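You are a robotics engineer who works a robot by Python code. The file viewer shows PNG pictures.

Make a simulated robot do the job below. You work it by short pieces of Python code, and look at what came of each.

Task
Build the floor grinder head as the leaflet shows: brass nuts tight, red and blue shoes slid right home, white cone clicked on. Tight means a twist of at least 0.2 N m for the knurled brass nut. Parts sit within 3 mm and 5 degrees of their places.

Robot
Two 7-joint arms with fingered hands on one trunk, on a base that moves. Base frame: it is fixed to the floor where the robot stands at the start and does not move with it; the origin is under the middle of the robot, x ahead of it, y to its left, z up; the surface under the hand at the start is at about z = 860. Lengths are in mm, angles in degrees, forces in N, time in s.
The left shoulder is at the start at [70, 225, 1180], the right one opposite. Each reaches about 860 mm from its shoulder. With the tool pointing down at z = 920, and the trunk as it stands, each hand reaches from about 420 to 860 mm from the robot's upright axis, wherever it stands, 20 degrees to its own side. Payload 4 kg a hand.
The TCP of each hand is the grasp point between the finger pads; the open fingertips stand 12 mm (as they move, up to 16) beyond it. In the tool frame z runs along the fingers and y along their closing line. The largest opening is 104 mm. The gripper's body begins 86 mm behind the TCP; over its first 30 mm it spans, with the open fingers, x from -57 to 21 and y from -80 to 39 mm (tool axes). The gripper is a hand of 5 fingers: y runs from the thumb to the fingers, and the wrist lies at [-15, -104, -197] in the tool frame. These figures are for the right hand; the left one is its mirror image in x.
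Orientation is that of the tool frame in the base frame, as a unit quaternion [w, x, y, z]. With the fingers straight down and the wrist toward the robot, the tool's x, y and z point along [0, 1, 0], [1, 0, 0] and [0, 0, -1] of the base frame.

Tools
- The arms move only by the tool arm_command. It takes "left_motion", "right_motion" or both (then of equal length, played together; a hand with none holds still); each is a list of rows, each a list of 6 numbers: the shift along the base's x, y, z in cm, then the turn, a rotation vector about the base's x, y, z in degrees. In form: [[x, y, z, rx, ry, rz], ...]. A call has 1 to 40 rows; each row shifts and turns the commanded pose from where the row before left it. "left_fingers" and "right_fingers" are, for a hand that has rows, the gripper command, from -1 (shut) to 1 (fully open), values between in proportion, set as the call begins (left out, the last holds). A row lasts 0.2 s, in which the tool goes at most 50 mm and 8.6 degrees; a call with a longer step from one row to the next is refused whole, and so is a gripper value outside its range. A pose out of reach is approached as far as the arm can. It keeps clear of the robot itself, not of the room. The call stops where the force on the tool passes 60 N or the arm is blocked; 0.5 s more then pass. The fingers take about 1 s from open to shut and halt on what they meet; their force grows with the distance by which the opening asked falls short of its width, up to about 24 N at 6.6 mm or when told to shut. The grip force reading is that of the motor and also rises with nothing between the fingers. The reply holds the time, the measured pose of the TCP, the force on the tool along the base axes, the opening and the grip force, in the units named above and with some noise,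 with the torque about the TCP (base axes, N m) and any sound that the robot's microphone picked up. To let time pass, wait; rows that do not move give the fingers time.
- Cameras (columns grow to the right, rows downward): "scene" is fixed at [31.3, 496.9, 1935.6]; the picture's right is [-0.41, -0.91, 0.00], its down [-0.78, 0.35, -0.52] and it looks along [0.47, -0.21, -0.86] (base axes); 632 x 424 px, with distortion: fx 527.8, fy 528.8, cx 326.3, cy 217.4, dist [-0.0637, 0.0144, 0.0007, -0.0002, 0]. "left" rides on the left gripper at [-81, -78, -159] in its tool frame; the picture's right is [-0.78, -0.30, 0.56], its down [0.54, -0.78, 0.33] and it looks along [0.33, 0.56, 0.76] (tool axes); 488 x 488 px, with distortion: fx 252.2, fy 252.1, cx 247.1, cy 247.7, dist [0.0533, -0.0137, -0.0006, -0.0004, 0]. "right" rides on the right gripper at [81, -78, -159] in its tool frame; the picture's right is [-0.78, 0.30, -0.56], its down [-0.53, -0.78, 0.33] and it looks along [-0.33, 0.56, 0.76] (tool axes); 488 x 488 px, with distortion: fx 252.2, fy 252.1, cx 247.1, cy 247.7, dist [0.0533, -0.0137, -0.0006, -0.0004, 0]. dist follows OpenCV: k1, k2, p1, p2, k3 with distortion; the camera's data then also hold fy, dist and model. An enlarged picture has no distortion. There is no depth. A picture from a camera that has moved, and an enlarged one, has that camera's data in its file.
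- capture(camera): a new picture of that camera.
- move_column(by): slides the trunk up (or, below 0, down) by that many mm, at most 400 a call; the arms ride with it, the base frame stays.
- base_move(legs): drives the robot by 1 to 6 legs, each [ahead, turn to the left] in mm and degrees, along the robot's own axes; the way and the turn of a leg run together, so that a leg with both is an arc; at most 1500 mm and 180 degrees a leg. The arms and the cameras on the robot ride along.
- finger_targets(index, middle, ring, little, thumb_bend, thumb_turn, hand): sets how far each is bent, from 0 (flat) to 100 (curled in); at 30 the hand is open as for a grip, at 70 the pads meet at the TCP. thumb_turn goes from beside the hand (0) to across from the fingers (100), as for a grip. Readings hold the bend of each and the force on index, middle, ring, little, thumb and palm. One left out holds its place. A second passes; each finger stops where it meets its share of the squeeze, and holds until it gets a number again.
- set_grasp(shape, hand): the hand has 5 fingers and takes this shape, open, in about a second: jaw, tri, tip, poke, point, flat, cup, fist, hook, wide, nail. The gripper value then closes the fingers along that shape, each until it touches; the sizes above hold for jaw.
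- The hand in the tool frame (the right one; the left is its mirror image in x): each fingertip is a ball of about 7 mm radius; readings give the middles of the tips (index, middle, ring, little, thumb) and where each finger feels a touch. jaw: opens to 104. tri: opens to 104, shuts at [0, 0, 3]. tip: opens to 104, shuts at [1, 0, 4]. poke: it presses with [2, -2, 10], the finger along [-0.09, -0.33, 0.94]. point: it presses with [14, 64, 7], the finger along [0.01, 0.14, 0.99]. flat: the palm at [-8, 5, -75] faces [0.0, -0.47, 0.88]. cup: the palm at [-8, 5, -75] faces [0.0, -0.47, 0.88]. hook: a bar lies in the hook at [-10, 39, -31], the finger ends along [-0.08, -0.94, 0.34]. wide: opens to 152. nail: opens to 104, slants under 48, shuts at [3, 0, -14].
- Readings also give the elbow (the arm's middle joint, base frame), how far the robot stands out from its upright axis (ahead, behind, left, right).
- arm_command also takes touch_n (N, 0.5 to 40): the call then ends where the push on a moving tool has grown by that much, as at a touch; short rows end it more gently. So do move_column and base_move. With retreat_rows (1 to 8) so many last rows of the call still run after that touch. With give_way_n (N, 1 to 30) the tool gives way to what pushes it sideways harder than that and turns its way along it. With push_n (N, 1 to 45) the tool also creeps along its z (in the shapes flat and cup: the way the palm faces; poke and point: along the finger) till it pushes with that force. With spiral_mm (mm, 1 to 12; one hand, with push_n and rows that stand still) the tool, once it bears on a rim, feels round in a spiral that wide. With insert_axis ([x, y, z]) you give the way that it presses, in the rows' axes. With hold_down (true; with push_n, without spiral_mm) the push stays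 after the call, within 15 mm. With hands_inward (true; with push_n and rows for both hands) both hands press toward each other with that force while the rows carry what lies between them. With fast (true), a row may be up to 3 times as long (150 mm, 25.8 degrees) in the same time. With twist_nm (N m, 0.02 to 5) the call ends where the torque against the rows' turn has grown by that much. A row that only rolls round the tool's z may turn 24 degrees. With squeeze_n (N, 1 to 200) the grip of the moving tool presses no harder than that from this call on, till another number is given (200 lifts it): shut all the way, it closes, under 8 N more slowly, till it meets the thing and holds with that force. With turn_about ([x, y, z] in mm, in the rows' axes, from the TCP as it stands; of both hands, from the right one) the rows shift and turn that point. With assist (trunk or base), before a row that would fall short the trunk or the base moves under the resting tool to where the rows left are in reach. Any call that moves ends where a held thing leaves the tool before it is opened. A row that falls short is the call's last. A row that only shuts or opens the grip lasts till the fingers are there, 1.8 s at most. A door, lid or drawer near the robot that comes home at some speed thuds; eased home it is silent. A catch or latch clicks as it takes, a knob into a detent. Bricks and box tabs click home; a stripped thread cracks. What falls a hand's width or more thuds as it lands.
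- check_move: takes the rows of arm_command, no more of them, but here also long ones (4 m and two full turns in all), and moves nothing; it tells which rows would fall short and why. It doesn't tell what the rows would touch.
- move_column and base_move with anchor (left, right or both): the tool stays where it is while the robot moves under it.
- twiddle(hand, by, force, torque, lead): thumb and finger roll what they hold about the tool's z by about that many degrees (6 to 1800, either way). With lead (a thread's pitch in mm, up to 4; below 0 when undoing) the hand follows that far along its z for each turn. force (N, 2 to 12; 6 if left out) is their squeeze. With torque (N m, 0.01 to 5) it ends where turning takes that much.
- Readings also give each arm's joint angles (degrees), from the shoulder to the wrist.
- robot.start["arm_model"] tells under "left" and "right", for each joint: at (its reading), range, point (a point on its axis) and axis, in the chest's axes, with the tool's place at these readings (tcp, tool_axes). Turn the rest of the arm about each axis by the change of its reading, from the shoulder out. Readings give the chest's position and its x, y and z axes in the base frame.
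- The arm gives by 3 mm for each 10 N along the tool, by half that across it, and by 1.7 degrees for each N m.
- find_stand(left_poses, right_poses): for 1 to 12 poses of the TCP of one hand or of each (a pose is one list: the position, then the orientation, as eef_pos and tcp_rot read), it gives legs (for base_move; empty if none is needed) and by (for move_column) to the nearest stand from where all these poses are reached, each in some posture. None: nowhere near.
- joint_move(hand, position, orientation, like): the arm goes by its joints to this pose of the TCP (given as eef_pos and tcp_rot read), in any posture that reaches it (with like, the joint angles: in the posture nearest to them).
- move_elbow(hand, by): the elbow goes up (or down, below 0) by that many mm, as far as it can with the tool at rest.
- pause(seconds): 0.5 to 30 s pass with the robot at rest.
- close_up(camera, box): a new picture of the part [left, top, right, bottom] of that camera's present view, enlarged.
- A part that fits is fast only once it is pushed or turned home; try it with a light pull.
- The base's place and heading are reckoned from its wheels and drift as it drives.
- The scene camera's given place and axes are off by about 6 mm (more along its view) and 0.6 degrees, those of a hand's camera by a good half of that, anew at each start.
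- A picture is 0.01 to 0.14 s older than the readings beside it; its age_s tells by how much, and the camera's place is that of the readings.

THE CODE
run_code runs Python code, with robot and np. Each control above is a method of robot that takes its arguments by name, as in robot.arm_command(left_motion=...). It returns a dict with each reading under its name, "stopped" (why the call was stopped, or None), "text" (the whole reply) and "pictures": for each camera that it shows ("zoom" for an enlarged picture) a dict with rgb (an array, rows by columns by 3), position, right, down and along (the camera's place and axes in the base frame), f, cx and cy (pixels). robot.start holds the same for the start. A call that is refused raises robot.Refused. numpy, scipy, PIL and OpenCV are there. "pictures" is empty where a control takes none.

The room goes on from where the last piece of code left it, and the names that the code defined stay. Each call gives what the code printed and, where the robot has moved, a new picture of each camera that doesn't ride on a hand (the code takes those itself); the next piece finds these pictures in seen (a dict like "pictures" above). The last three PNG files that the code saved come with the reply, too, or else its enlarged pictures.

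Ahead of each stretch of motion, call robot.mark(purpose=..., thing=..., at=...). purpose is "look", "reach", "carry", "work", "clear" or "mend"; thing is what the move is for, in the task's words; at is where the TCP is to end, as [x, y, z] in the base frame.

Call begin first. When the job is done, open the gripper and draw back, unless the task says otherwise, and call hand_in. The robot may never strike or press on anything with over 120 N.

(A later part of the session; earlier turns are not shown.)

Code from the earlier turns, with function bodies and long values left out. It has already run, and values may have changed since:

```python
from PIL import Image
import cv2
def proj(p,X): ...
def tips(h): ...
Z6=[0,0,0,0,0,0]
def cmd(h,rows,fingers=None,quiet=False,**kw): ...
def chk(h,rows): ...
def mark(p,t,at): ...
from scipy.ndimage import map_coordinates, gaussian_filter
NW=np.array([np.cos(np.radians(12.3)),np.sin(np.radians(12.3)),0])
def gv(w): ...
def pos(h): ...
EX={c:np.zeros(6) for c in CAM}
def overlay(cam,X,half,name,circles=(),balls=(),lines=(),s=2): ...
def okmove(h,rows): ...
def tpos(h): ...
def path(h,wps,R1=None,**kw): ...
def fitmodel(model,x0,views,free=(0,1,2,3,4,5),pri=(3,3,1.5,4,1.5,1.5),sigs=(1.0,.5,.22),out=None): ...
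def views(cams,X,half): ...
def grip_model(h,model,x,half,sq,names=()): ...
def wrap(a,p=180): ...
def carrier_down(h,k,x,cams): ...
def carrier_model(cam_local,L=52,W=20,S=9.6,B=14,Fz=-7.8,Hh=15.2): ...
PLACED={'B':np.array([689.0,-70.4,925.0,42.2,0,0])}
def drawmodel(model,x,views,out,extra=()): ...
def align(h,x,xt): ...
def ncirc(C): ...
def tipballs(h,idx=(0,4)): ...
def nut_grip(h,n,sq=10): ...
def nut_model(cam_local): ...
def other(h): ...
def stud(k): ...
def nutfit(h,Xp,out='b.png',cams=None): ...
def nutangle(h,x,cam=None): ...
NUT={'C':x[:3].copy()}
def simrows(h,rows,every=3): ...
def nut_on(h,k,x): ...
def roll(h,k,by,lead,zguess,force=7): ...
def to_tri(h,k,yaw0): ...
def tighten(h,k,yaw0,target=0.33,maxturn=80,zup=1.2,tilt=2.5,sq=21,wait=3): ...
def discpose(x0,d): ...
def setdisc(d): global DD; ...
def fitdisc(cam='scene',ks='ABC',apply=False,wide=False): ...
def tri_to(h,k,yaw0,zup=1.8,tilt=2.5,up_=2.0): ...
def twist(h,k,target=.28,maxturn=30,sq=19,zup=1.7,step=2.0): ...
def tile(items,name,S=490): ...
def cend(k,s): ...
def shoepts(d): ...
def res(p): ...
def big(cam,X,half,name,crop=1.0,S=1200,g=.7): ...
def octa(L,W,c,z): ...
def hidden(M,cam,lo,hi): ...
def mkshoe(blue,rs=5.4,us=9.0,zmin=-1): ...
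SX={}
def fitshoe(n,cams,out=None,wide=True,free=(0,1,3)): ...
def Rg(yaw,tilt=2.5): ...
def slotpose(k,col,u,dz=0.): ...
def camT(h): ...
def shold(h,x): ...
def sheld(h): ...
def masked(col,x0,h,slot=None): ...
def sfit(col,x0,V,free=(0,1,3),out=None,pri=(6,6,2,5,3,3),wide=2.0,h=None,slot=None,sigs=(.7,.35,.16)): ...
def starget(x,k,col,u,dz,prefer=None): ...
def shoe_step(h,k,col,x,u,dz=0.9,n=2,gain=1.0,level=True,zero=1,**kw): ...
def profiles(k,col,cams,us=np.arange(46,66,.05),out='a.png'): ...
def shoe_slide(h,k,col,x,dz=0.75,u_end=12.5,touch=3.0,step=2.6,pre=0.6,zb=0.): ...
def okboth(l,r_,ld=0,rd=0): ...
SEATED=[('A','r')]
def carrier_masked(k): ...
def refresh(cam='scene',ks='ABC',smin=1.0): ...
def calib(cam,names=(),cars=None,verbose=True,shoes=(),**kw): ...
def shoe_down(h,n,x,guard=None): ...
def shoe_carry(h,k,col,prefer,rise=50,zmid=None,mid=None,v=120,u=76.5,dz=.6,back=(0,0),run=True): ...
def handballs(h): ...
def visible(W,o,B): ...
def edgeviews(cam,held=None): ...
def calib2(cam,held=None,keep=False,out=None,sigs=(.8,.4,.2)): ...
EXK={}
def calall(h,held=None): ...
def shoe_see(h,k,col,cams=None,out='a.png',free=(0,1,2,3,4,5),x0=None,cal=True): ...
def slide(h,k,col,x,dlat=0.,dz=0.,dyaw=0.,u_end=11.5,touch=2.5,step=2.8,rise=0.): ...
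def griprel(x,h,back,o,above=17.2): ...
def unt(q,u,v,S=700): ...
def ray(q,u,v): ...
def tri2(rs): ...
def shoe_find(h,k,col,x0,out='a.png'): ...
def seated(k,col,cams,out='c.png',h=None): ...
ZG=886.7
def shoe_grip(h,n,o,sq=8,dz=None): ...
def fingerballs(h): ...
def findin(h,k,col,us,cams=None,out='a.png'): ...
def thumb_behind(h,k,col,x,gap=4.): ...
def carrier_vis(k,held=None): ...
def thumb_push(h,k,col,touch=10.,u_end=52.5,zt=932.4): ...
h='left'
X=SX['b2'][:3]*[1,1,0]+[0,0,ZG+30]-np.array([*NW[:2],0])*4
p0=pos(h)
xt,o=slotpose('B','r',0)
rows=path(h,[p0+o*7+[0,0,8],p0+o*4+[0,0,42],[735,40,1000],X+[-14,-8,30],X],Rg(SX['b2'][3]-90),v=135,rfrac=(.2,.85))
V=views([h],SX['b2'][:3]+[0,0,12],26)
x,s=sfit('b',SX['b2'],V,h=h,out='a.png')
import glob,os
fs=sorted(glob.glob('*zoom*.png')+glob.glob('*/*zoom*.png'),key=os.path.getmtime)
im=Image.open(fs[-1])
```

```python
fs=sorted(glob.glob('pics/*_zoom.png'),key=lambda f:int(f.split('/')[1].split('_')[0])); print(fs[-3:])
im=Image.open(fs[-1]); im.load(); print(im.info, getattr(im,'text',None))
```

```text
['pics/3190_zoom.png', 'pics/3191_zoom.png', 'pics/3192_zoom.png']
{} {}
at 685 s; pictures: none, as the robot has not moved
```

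```python
def nutortho(k,cam,S=400,half=17):
    N=np.array([*PLACED[k][:2],936.85]); V=views([cam],N,20)
    xn,s=fitmodel(nut_model,np.array([*N,0,0,0]),V,free=(0,1),pri=(3,3,2,1,4,4)); N=xn[:3]; q=V[0]
    g=(np.arange(S)+.5)/S*2*half-half; W=N+np.stack(np.broadcast_arrays(-g[:,None],-g[None,:],0),-1)
    uv=proj(q,W.reshape(-1,3)); im=np.stack([map_coordinates(q['rgb'][...,j].astype(float),[uv[:,1],uv[:,0]],order=3) for j in range(3)],-1).reshape(S,S,3)
    th=np.radians(np.arange(0,360,1.)); rr=np.arange(11.3,14.2,.03); Wp=N+rr[None,:,None]*np.stack([np.cos(th),np.sin(th),0*th],1)[:,None,:]
    uv=proj(q,Wp.reshape(-1,3)); pol=np.stack([map_coordinates(np.sqrt(q['rgb'][...,j].astype(float)),[uv[:,1],uv[:,0]],order=3) for j in range(3)],-1).reshape(len(th),len(rr),3)
    G=np.linalg.norm(gaussian_filter(pol,(1,4,0),order=(0,1,0)),axis=2); re=rr[G[:,5:-5].argmax(1)+5]; w=G.max(1)
    d=N-q['position']; far=(np.cos(th)*d[0]+np.sin(th)*d[1])>-.2*np.hypot(*d[:2])
    from scipy.ndimage import median_filter
    e=np.clip(re-median_filter(re,31,mode='wrap'),-.4,.4)*w*far; c=(e*np.exp(12j*th)).sum()/(w*far).sum()
    ang=np.degrees(np.angle(c))/12%30; im=(255*(np.clip(im,0,255)/255)**.7).astype(np.uint8).copy()
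    for a in np.radians(ang+30*np.arange(12)):
        p=lambda r_:(int((-r_*np.sin(a)+half)/2/half*S),int((-r_*np.cos(a)+half)/2/half*S)); cv2.line(im,p(13.6),p(15.5),(255,0,255),1)
    print(k,cam,'angle %.1f'%ang,'amp %.2f'%(2*abs(c)),'to carrier %.1f'%((ang-PLACED[k][3])%30)); return im
Image.fromarray(np.vstack([np.hstack([nutortho(k,c) for k in 'ABC']) for c in ('scene','right')])).save('a.png')
```

```text
A scene angle 0.9 amp 0.16 to carrier 21.0
B scene angle 13.9 amp 0.12 to carrier 5.1
C scene angle 21.6 amp 0.21 to carrier 12.3
A right angle 0.9 amp 0.18 to carrier 21.0
B right angle 9.5 amp 0.12 to carrier 0.7
C right angle 20.1 amp 0.07 to carrier 10.8
at 685 s; pictures: a.png
```

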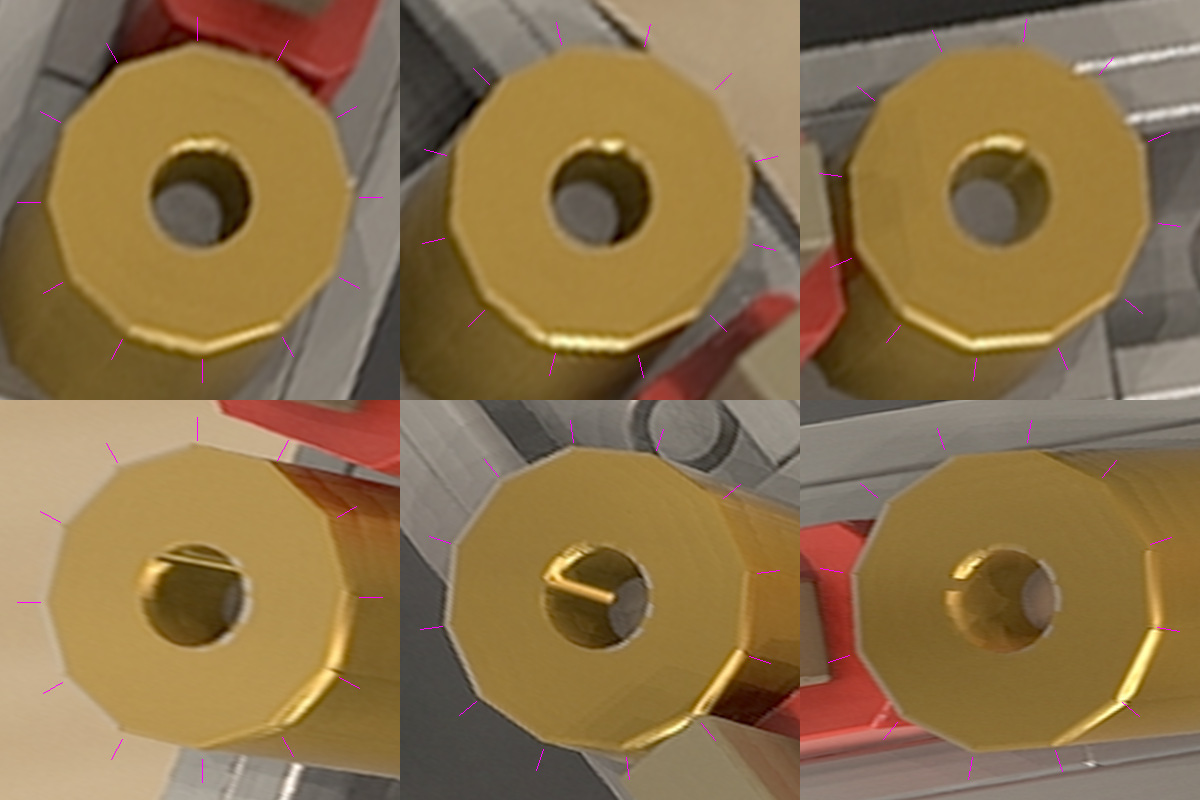

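```python
idx=lambda f:int(f.split('/')[1].split('_')[0])
cand=[f for f in fs if 2150<=idx(f)<=2640]; TH={}
for f in cand:
    im=Image.open(f)
    if im.size==(488,488): TH[f]=np.asarray(im.convert('RGB').resize((32,32),Image.BOX),float)
keys=list(TH); A_=np.array([TH[k].ravel() for k in keys]); D_=np.sqrt(((A_[:,None]-A_[None])**2).mean(2))
groups=[]; left_=set(range(len(keys)))
while left_:
    i=max(left_,key=lambda i:sum(D_[i,j]<14 for j in left_)); g=sorted(j for j in left_ if D_[i,j]<14); left_-=set(g)
    if len(g)<5: break
    groups.append((i,g))
sheet=[]
for n,(i,g) in enumerate(groups[:12]):
    print(n,[idx(keys[j]) for j in g]); sheet.append(np.asarray(Image.open(keys[i]).convert('RGB').resize((300,300))))
while len(sheet)%4: sheet.append(np.zeros_like(sheet[0]))
Image.fromarray(np.vstack([np.hstack(sheet[i:i+4]) for i in range(0,len(sheet),4)])).save('a.png')
```

```text
0 [2176, 2199, 2220, 2234, 2254, 2277, 2288, 2307, 2337, 2364, 2381, 2392, 2408, 2421, 2445, 2459, 2477, 2493, 2510, 2523, 2540]
1 [2362, 2379, 2390, 2406, 2419, 2443, 2457, 2475, 2491, 2508, 2521, 2538, 2549]
2 [2175, 2198, 2219, 2233, 2253, 2276, 2287, 2306, 2336, 2363, 2380, 2391]
3 [2236, 2238, 2240, 2242, 2256, 2258, 2260, 2262]
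4 [2404, 2417, 2425, 2429, 2441, 2455, 2473, 2489]
5 [2407, 2420, 2426, 2433, 2444, 2458, 2476, 2492]
6 [2409, 2422, 2427, 2431, 2478, 2494]
7 [2423, 2428, 2435, 2461, 2479, 2495]
8 [2165, 2188, 2209, 2229, 2249]
9 [2235, 2237, 2241, 2257, 2261]
at 685 s; pictures: a.png
```

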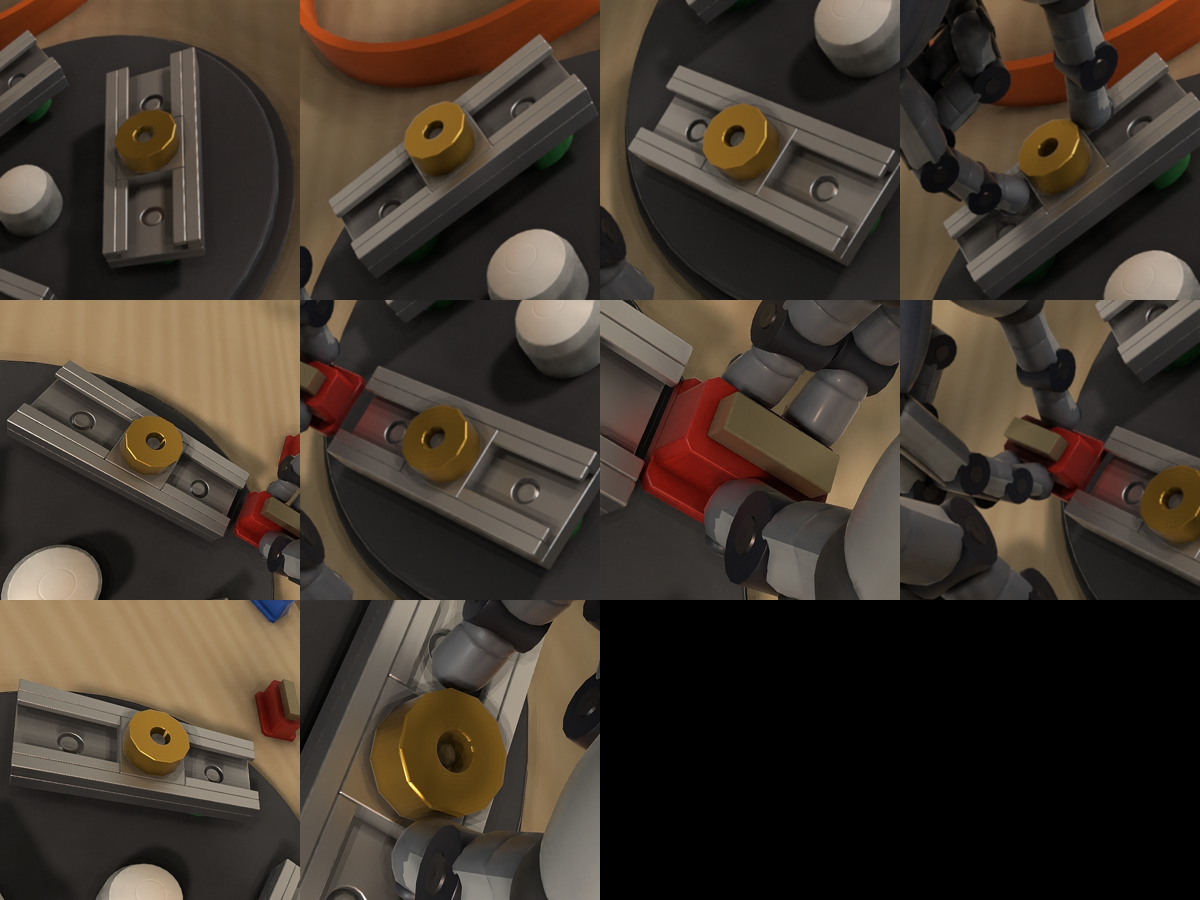

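```python
ids=[2286,2305,2335,2362,2390,2443,2491,2508,2521,2538,2549]
tiles=[]
for i in ids:
    im=np.asarray(Image.open('pics/%d_zoom.png'%i).convert('RGB'))[150:305,150:305]; im=cv2.resize(im,(370,370),interpolation=cv2.INTER_CUBIC); im=(255*(im/255.)**.7).astype(np.uint8)
    cv2.putText(im,str(i),(5,20),0,.6,(0,255,255),2); tiles.append(im)
while len(tiles)%4: tiles.append(np.zeros_like(tiles[0]))
Image.fromarray(np.vstack([np.hstack(tiles[i:i+4]) for i in range(0,len(tiles),4)])).save('a.png')
```

```text
at 685 s; pictures: a.png
```

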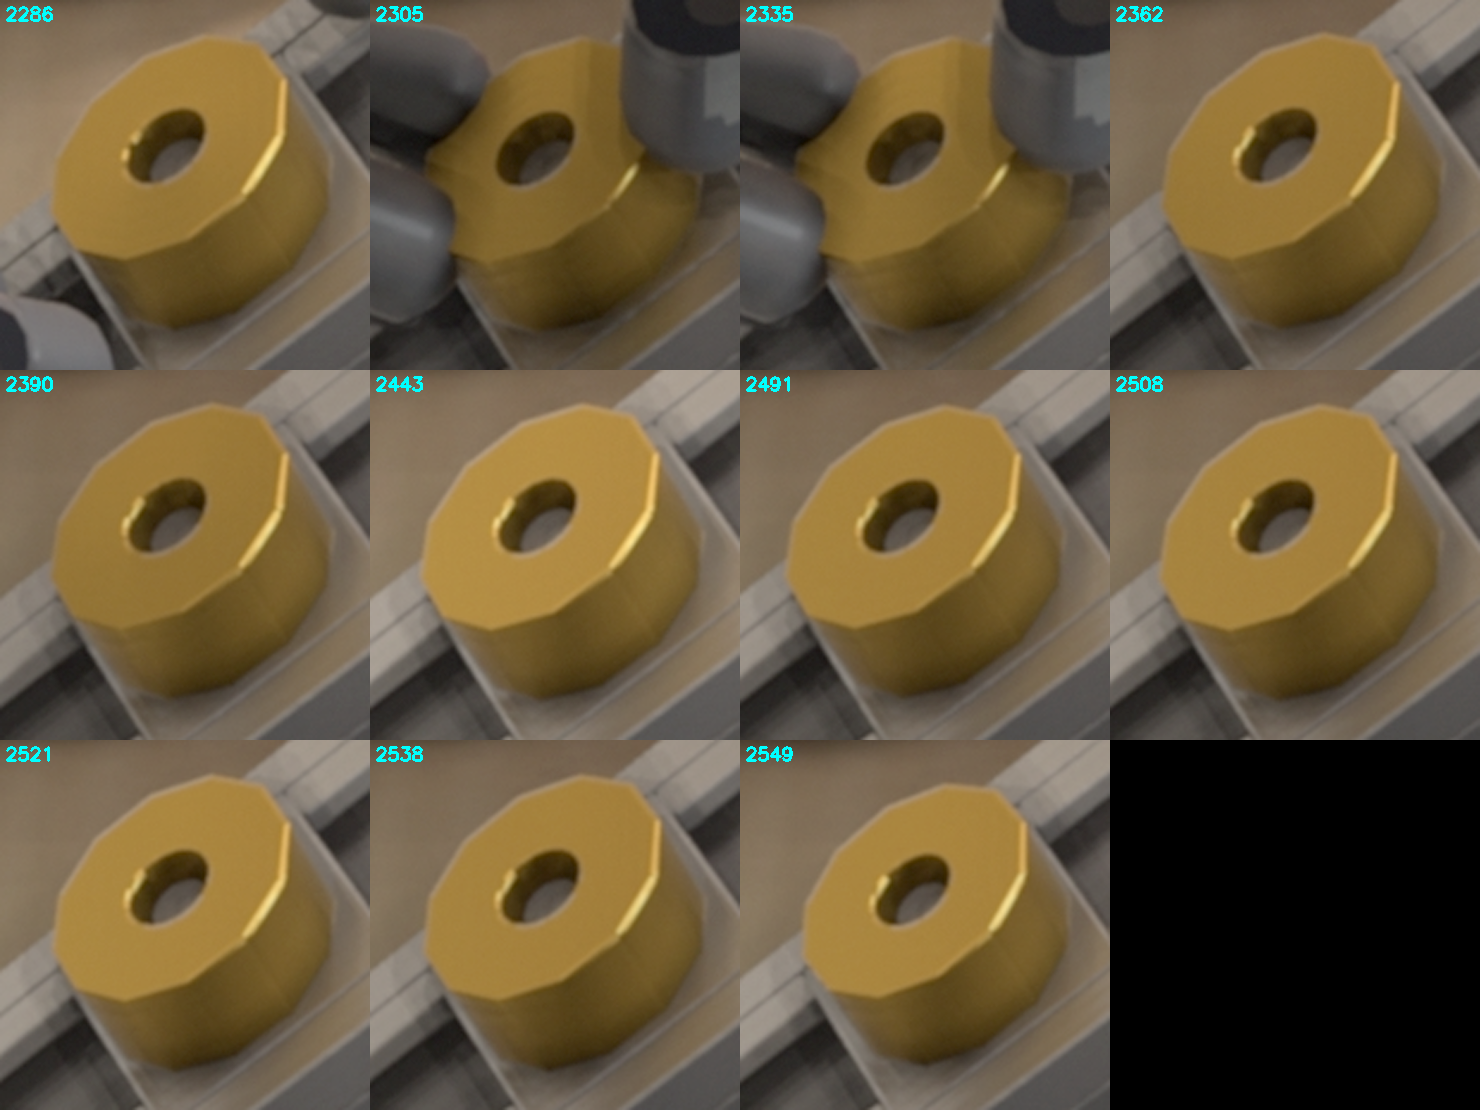

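```python
fs=sorted(glob.glob('pics/*_zoom.png'),key=idx)
def groupsin(a,b,thr=14,mn=3):
    TH={}
    for f in fs:
        if a<=idx(f)<=b:
            im=Image.open(f)
            if im.size==(488,488): TH[f]=np.asarray(im.convert('RGB').resize((32,32),Image.BOX),float)
    keys=list(TH); A_=np.array([TH[k].ravel() for k in keys]); D_=np.sqrt(np.maximum(0,(A_**2).sum(1)[:,None]+(A_**2).sum(1)[None]-2*A_@A_.T)/A_.shape[1])
    G=[]; left_=set(range(len(keys)))
    while left_:
        i=max(left_,key=lambda i:sum(D_[i,j]<thr for j in left_)); g=sorted(j for j in left_ if D_[i,j]<thr); left_-=set(g)
        if len(g)<mn: break
        G.append((idx(keys[i]),[idx(keys[j]) for j in g]))
    return G
G=groupsin(2550,3200,thr=15); sheet=[]
for n,(i,g) in enumerate(G[:42]):
    im=np.asarray(Image.open('pics/%d_zoom.png'%i).convert('RGB').resize((210,210))).copy(); cv2.putText(im,'%d:%d'%(n,i),(3,15),0,.5,(0,255,255),1); sheet.append(im); print(n,g)
while len(sheet)%7: sheet.append(np.zeros_like(sheet[0]))
Image.fromarray(np.vstack([np.hstack(sheet[i:i+7]) for i in range(0,len(sheet),7)])).save('a.png')
```

```text
0 [2768, 2771, 2773, 2788, 2791, 2793, 2814, 2817, 2819, 2840, 2843, 2845, 2866, 2869, 2871]
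1 [2635, 2657, 2679, 2712, 2742, 2766, 2786, 2812, 2838, 2864]
2 [2636, 2658, 2680, 2713, 2743, 2767, 2787, 2813, 2839, 2865]
3 [2894, 2898, 2904, 3036, 3068, 3132, 3157, 3182, 3190, 3199]
4 [2570, 2577, 2598, 2619, 2807, 2833, 2859]
5 [2711, 2741, 2765, 2785, 2811, 2837]
6 [2736, 2760, 2780, 2803, 2829, 2855]
7 [2895, 3037, 3069, 3133, 3158, 3183]
8 [2942, 2955, 2957, 2974, 2993, 3014]
9 [2940, 2953, 2972, 2991, 3012, 3090]
10 [3135, 3137, 3139, 3141, 3160, 3162]
11 [2622, 2624, 2639, 2641, 2661]
12 [2717, 2719, 2721, 2723, 2725]
13 [2764, 2784, 2810, 2836, 2862]
14 [2769, 2789, 2815, 2841, 2867]
15 [2732, 2756, 2799, 2825, 2851]
16 [2759, 2779, 2802, 2828, 2854]
17 [2737, 2781, 2804, 2830, 2856]
18 [2763, 2783, 2806, 2832, 2858]
19 [2935, 2948, 2967, 2986, 3004]
20 [2941, 2954, 2973, 2992, 3013]
21 [2569, 2579, 2584, 2600]
22 [2716, 2718, 2720, 2722]
23 [2758, 2778, 2801, 2827]
24 [2770, 2772, 2790, 2792]
25 [2937, 2950, 2969, 3009]
26 [2943, 2956, 2958, 2975]
27 [3043, 3045, 3047, 3049]
28 [3044, 3046, 3048, 3050]
29 [3134, 3136, 3140, 3159]
30 [2565, 2567, 2597]
31 [2632, 2654, 2676]
32 [2634, 2656, 2678]
33 [2618, 2648, 2670]
34 [2633, 2655, 2677]
35 [2638, 2660, 2682]
36 [2686, 2688, 2693]
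37 [2687, 2689, 2694]
38 [2755, 2798, 2824]
39 [2757, 2800, 2826]
40 [2808, 2834, 2860]
41 [2809, 2835, 2861]
at 685 s; pictures: a.png
```

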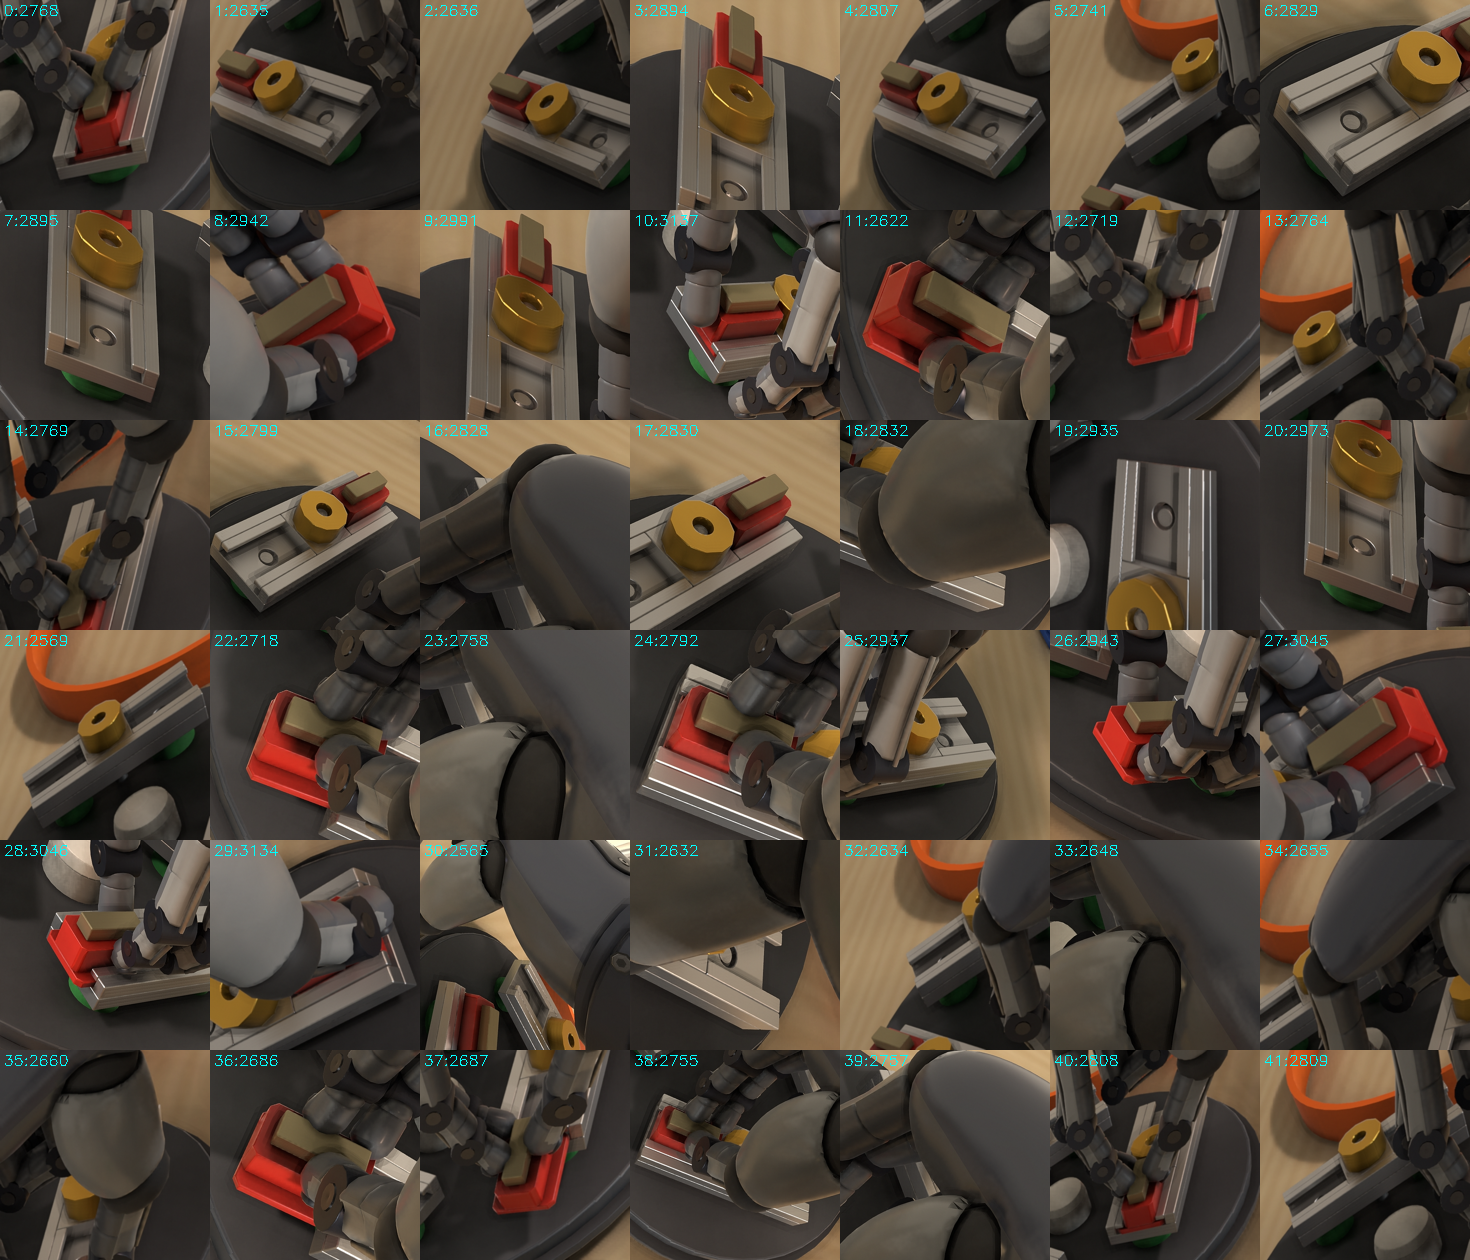

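```python
def goldcrop(i,near=None,S=245,w=78):
    im=np.asarray(Image.open('pics/%d_zoom.png'%i).convert('RGB')); hsv=cv2.cvtColor(im,cv2.COLOR_RGB2HSV)
    m=((hsv[...,0]>15)&(hsv[...,0]<28)&(hsv[...,1]>160)&(hsv[...,2]>50)).astype(np.uint8); n,lab,st,ce=cv2.connectedComponentsWithStats(m)
    j=1+np.argmax(st[1:,4]); c=ce[j] if near is None else near
    M=np.array([[S/2/w,0,S/2-S/2/w*c[0]],[0,S/2/w,S/2-S/2/w*c[1]]]); t=cv2.warpAffine(im,M,(S,S),flags=cv2.INTER_CUBIC); t=(255*(t/255.)**.7).astype(np.uint8)
    cv2.putText(t,str(i),(5,20),0,.6,(0,255,255),2); return t
def sheet(ids,name,cols=4,**kw):
    T=[goldcrop(i,**kw) for i in ids]
    while len(T)%cols: T.append(np.zeros_like(T[0]))
    Image.fromarray(np.vstack([np.hstack(T[i:i+cols]) for i in range(0,len(T),cols)])).save(name)
sheet([2569,2600,2711,2741,2765,2811,2837,2863],'a.png',S=370,w=62)
sheet([2891,2937,2950,2969,3009,3033,3065,3129,3154,3179,3188,3197],'b.png',S=370,w=85)
sheet([2176,2381,2523,2540,2894,3036,3132,3199],'c.png',S=370,w=105)
```

```text
Traceback (most recent call last):
  File "code178", line 13, in <module>
    sheet([2891,2937,2950,2969,3009,3033,3065,3129,3154,3179,3188,3197],'b.png',S=370,w=85)
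    ~~~~~^^^^^^^^^^^^^^^^^^^^^^^^^^^^^^^^^^^^^^^^^^^^^^^^^^^^^^^^^^^^^^^^^^^^^^^^^^^^^^^^^^
  File "code178", line 9, in sheet
    T=[goldcrop(i,**kw) for i in ids]
       ~~~~~~~~^^^^^^^^
  File "code178", line 5, in goldcrop
    j=1+np.argmax(st[1:,4]); c=ce[j] if near is None else near
        ~~~~~~~~~^^^^^^^^^^
ValueError: attempt to get argmax of an empty sequence
at 685 s; pictures: a.png
```

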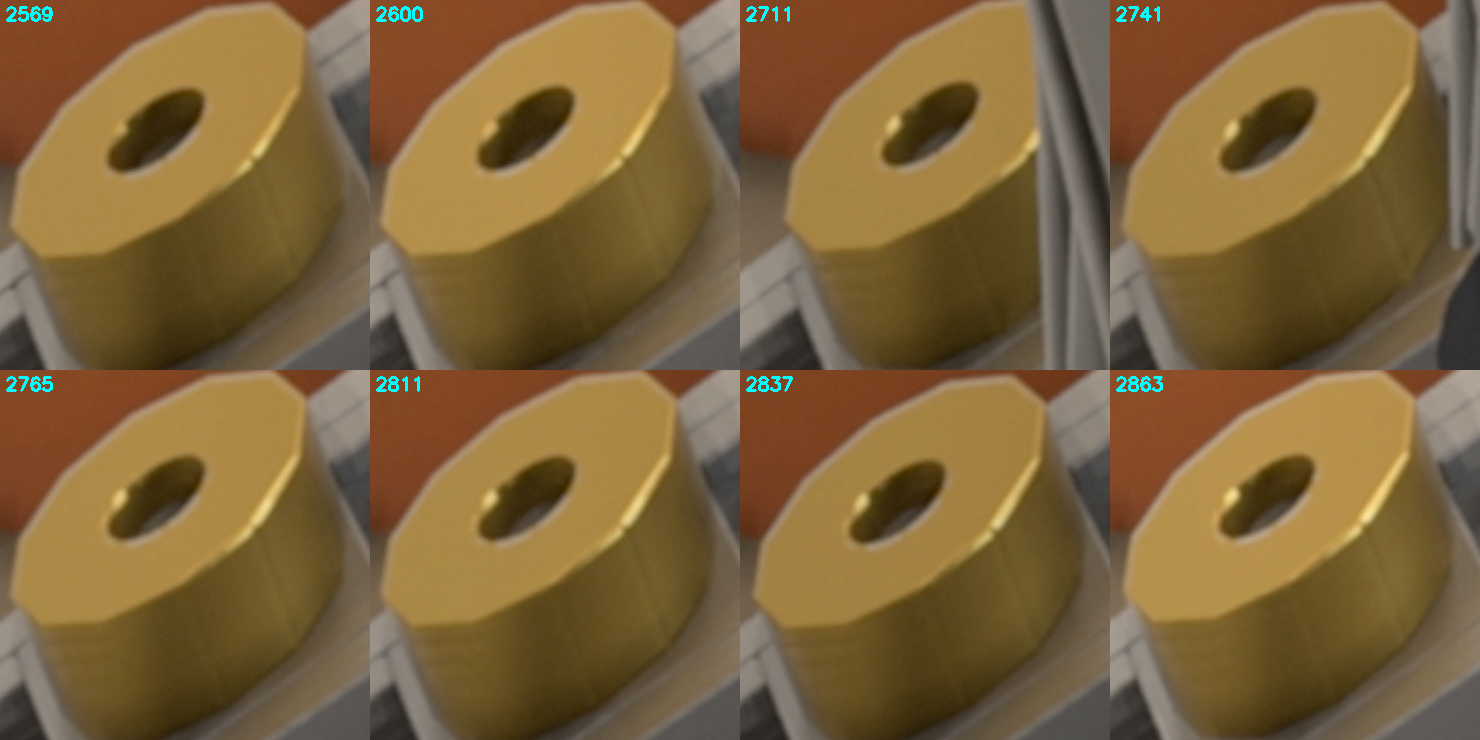

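```python
def listgold(a,b):
    T=[]
    for f in fs:
        if a<=idx(f)<=b:
            im=Image.open(f).convert('RGB')
            if im.size==(488,488):
                t=np.asarray(im.resize((150,150))).copy(); cv2.putText(t,str(idx(f)),(3,13),0,.45,(0,255,255),1); T.append(t)
    return T
T=listgold(2884,2896)+listgold(3028,3037)+listgold(3060,3069)+listgold(3124,3133)+listgold(3150,3158)+listgold(3174,3183)
while len(T)%10: T.append(np.zeros_like(T[0]))
Image.fromarray(np.vstack([np.hstack(T[i:i+10]) for i in range(0,len(T),10)])).save('a.png')
sheet([2176,2381,2523,2540,2894,3036,3132,3199],'c.png',S=370,w=105)
```

```text
at 685 s; pictures: a.png, c.png
```

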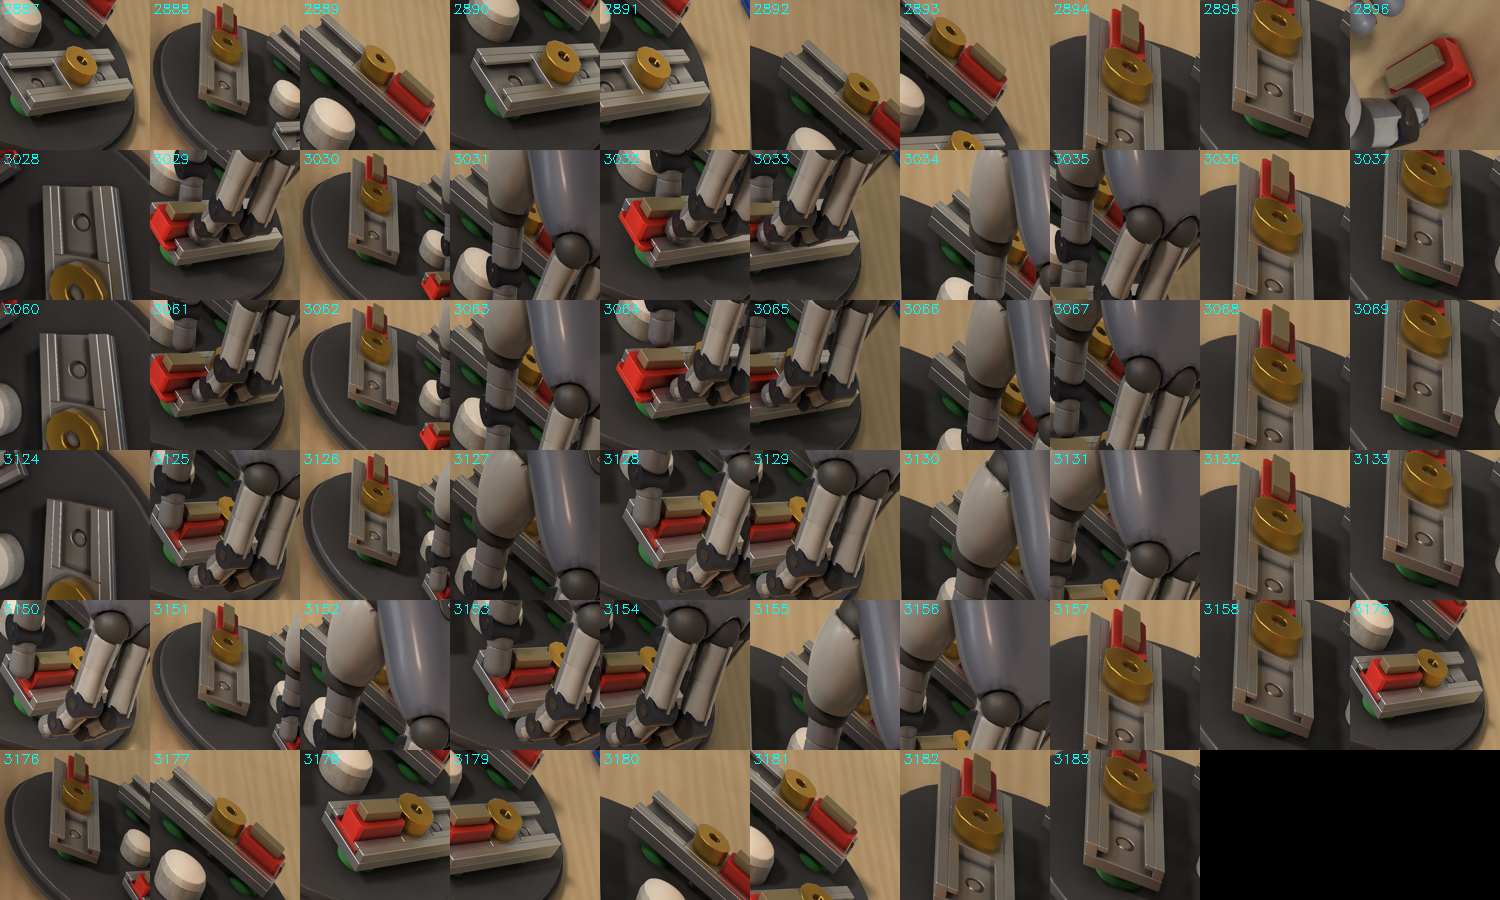

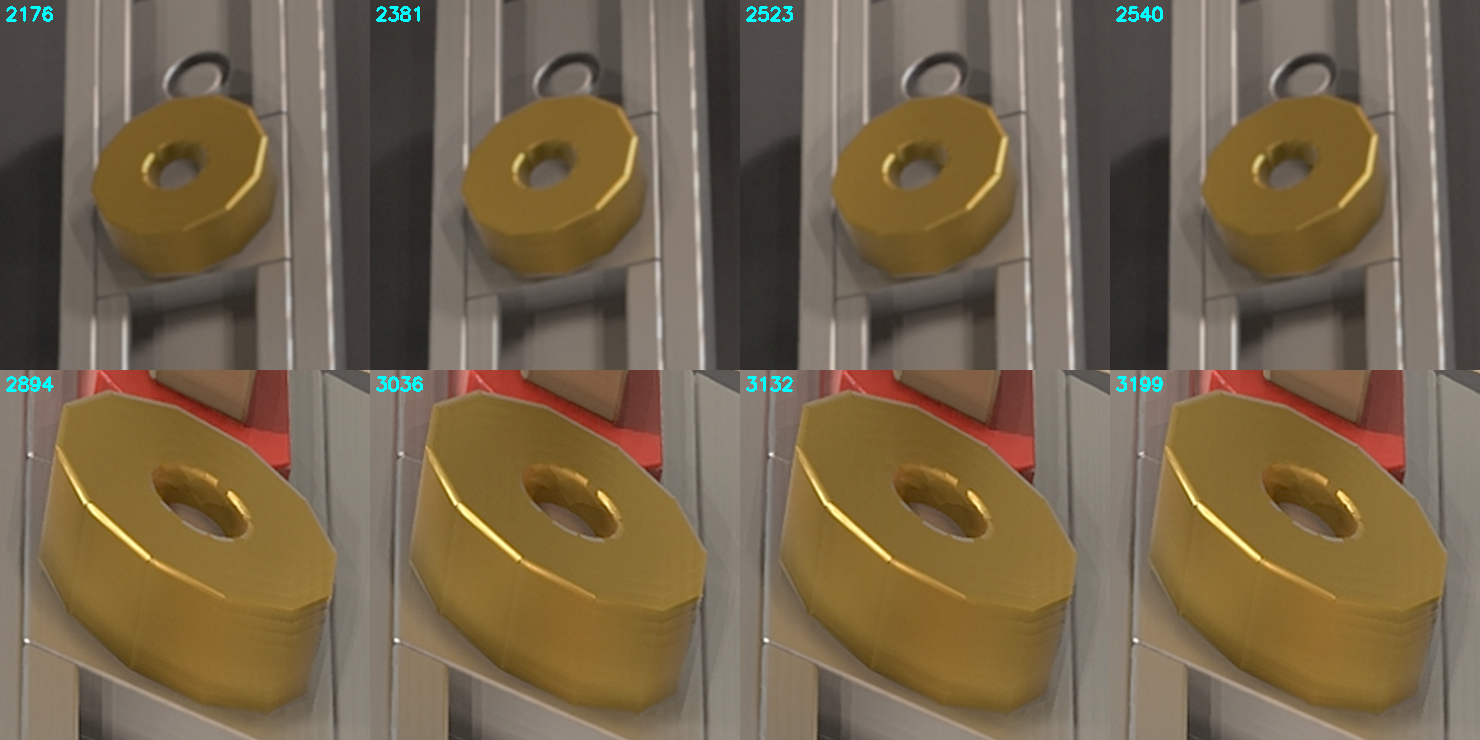

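```python
h='right'; calall(h)
xn,s=fitmodel(nut_model,np.array([*PLACED['B'][:2],936.8,0,0,0]),views(['right','scene'],np.array([*PLACED['B'][:2],936.8]),25),free=(0,1,2),pri=(3,3,2,1,4,4)); print(xn.round(2),s)
for k in 'AC':
    xk,s=fitmodel(nut_model,np.array([*PLACED[k][:2],936.8,0,0,0]),views(['right','scene'],np.array([*PLACED[k][:2],936.8]),25),free=(0,1,2),pri=(3,3,2,1,4,4)); print(k,xk.round(2),s); NUT[k]=xk[:3].copy()
NUT['B']=xn[:3].copy(); N=NUT['B']; X=N+[0,0,13]
p0=tpos(h); rows=path(h,[(p0+X)/2*[1,1,0]+[0,0,1000],X+[0,-3,22],X],Rg(130),v=95,rfrac=(0,.8)); chk(h,rows); simrows(h,rows+[[0,0,-1,0,0,0]]+[[0,0,0,0,0,-8]]*5,3)
```

```text
right ex [-1.38 -1.57  3.8  -0.19  0.09 -0.08] B:130/1.32 B:154/0.95 A:169/1.14 A:118/0.98 C:86/0.86 C:206/1.03
left no carriers in view
[685.45 -72.25 937.49   0.     0.     0.  ] 0.985960304641747
A [666.64  40.84 937.29   0.     0.     0.  ] 1.0405039505546958
C [577.5  -31.98 937.56   0.     0.     0.  ] 0.9205526323250728
check right every row is in reach
right fingertips at the last pose, as now bent (base frame): [[665.0, -59.0, 945.0], [679.0, -47.0, 945.0], [712.0, -62.0, 1002.0], [721.0, -54.0, 1009.0], [701.0, -87.0, 944.0]]
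2 [ 71  61 -61  81 113 -80 -58] elbow [ 408. -478. 1135.]
5 [ 74  50 -62  78 114 -88 -68] elbow [ 454. -435. 1129.]
8 [ 76  36 -65  71 113 -95 -78] elbow [ 502. -366. 1124.]
11 [ 76  28 -67  66 112 -98 -85] elbow [ 519. -326. 1117.]
14 [ 74  28 -68  65 111 -96 -87] elbow [ 517. -324. 1105.]
17 [ 70  36 -67  79 107 -79 -64] elbow [ 493. -370. 1097.]
19 [ 69  41 -67  88 102 -69 -46] elbow [ 477. -395. 1097.]
at 685 s; pictures: scene, 3209_zoom.png, 3210_zoom.png, 3211_zoom.png
```

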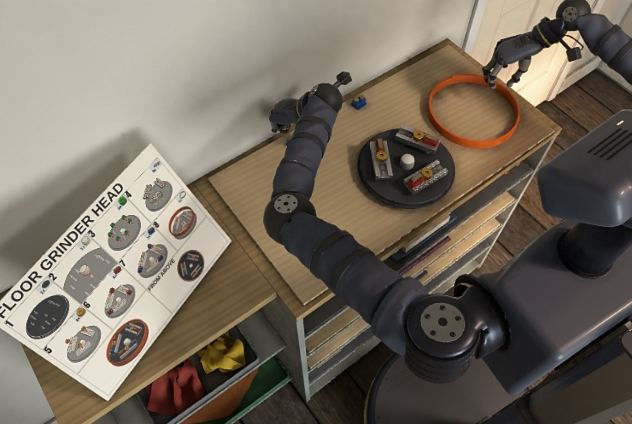

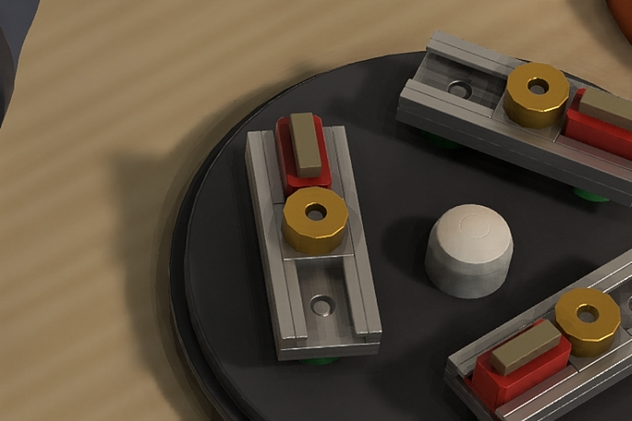

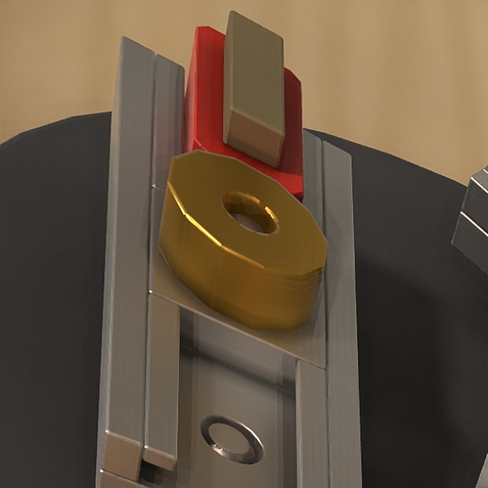

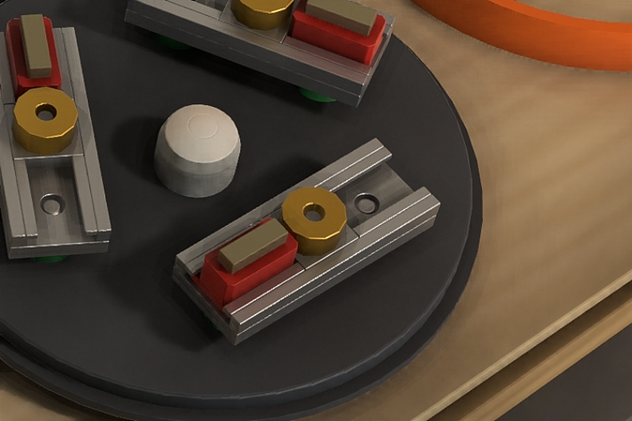

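```python
import inspect
print(NUT); print(PLACED); print(EX); print(pos('right'),pos('left'))
```

```text
{'C': array([577.49840414, -31.97783619, 937.55922702]), 'A': array([666.64074167,  40.84198555, 937.28855261]), 'B': array([685.44910627, -72.25175177, 937.48512879])}
{'B': array([685.35577244, -72.8358535 , 924.86757834,  38.76078097,   0.        ,   0.        ]), 'A': array([666.88258264,  40.40888624, 925.13853761, -20.13858225,   0.        ,   0.        ]), 'C': array([578.44466207, -32.45193361, 925.1       , -80.6792513 ,   0.        ,   0.        ])}
{'scene': array([0., 0., 0., 0., 0., 0.]), 'left': array([0., 0., 0., 0., 0., 0.]), 'right': array([-1.37849458, -1.56626426,  3.80403161, -0.18563952,  0.09363701, -0.07829456])}
[ 705.2 -311.9  993.3] [838.3 200.4 917. ]
at 685 s; pictures: none, as the robot has not moved
```

```python
EXK.clear()
for k in 'ABC': NUT[k][2]=936.8
calall('right'); print(EX)
X=NUT['B']+[0,0,13]; p0=tpos('right'); m=(p0+X)/2; m[2]=1000
rows=path('right',[m,X+[0,-3,22],X],Rg(130),v=95,rfrac=(0,.8)); okmove('right',rows); print(len(rows))
mark('mend','brass nut',NUT['B']+[0,0,2])
r=cmd('right',rows+[Z6],gv(38))
calall('right'); print(EX, tpos('right'))
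N=NUT['B']; overlay('right',N,45,'a.png',circles=ncirc(N)); overlay('left',N,45,'b.png',circles=ncirc(N))
print((tips('right')-pos('right')+tpos('right')-N).round(1))
```

```text
right ex [-0.26 -1.37  1.92  0.02  0.36 -0.04] B:130/1.23 B:154/1.23 A:169/1.05 A:118/0.84 C:86/0.91 C:206/1.07
left no carriers in view
{'scene': array([0., 0., 0., 0., 0., 0.]), 'left': array([0., 0., 0., 0., 0., 0.]), 'right': array([-0.26073307, -1.37443572,  1.92144403,  0.01871949,  0.36149856, -0.04464018])}
14
t 688.1 stopped None
  right [686.7 -70.5 949.6] yaw 130.0 z [-0.029  0.034] F [0.4, 1.1, 0.0] T [0.0, 0.0, -0.01] w 37.4 ff [0.0, 0.0, 0.0, 0.1, 0.0, 0.0] q [ 74  28 -68  65 111 -97 -86]
  right ex [-0.88 -1.1   0.46 -0.1   0.24  0.02] B:140/1.18 B:77/0.95 A:43/1.10 C:118/0.96 C:240/1.30
left no carriers in view
{'scene': array([0., 0., 0., 0., 0., 0.]), 'left': array([0., 0., 0., 0., 0., 0.]), 'right': array([-0.88462717, -1.10012269,  0.45712807, -0.10210575,  0.24385798,  0.01925957])} [685.11608336 -71.87395099 949.81692236]
not in view left
[[-24.   14.4  10.3]
 [-10.4  26.   10.1]
 [ 25.2   8.7  67.9]
 [ 34.9  16.2  74.9]
 [ 17.2 -19.7   8.9]]
at 688 s; pictures: scene, a.png
```

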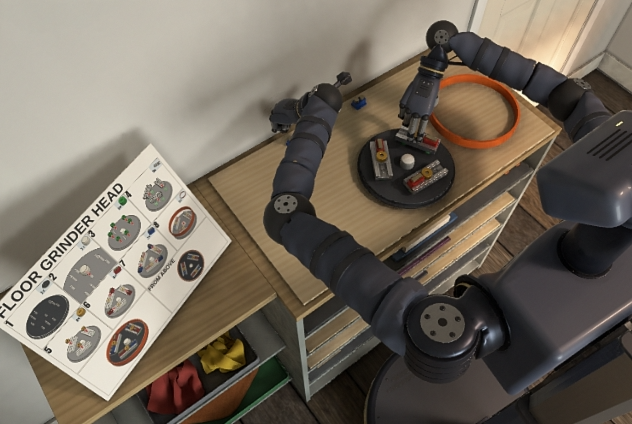

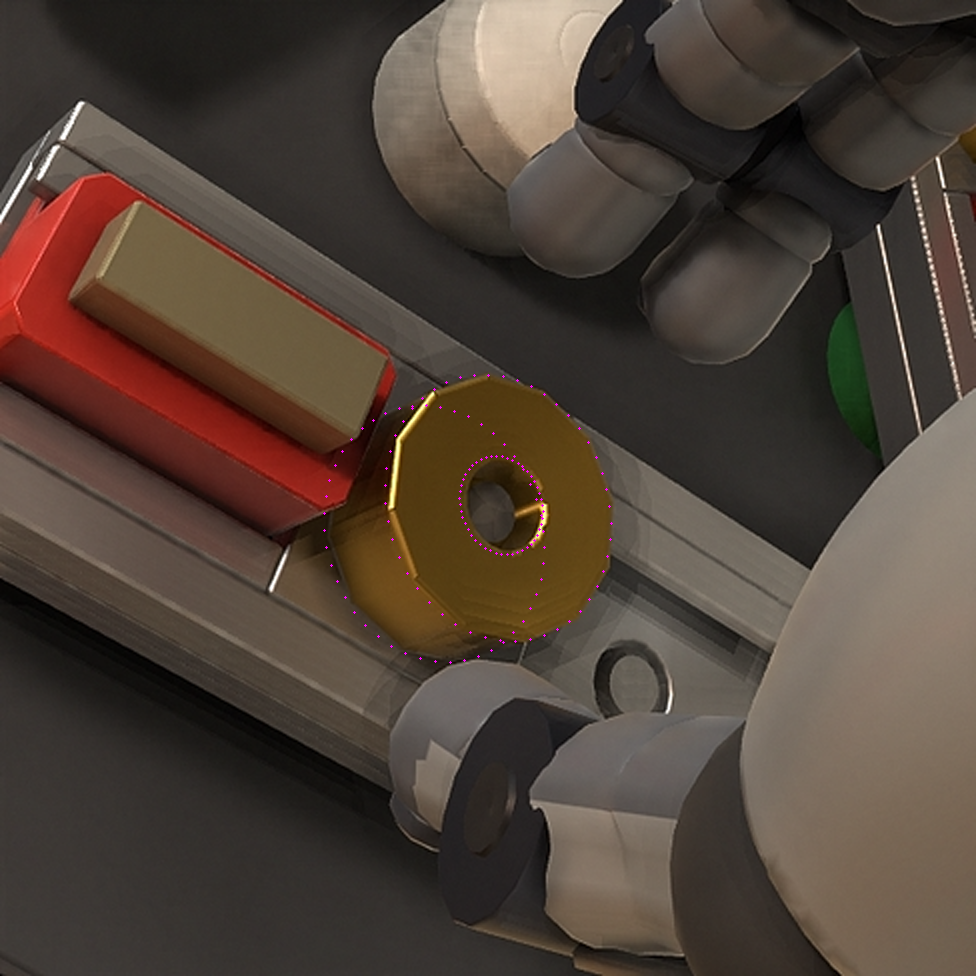

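```python
im=nutortho('B','right')
X=NUT['B']+[0,0,1.9]; d=X-tpos('right'); print(d)
mark('mend','brass nut',X)
rows=[[*(d*f/10).tolist(),0,0,0] for f in (.3,.35,.25,.1)]; okmove('right',rows)
r=cmd('right',rows+[Z6])
calall('right'); print((X-tpos('right')).round(1)); overlay('right',NUT['B'],35,'a.png',circles=ncirc(NUT['B']))
print((tips('right')-pos('right')+tpos('right')-NUT['B']).round(1))
```

```text
B right angle 9.5 amp 0.14 to carrier 0.7
[  0.33302292  -0.37780078 -11.11692236]
t 689.2 stopped None
  right [685.7 -71.9 938.9] yaw 130.0 z [-0.029  0.034] F [-0.1, -0.1, 1.2] T [0.0, -0.02, 0.01] w 37.4 ff [0.1, 0.0, 0.0, 0.0, 0.1, 0.0] q [ 74  28 -68  65 110 -96 -87]
  right ex [-0.18  0.2   0.39 -0.15  0.21  0.04] B:138/1.19 B:75/0.91 A:35/1.14 C:118/0.93 C:237/1.24
left no carriers in view
[ 0.6 -0.2 -0.3]
[[-24.2  14.2  -0.6]
 [-10.6  25.8  -0.8]
 [ 25.    8.5  57.1]
 [ 34.7  15.9  64. ]
 [ 16.9 -19.9  -1.9]]
at 689 s; pictures: scene, a.png
```

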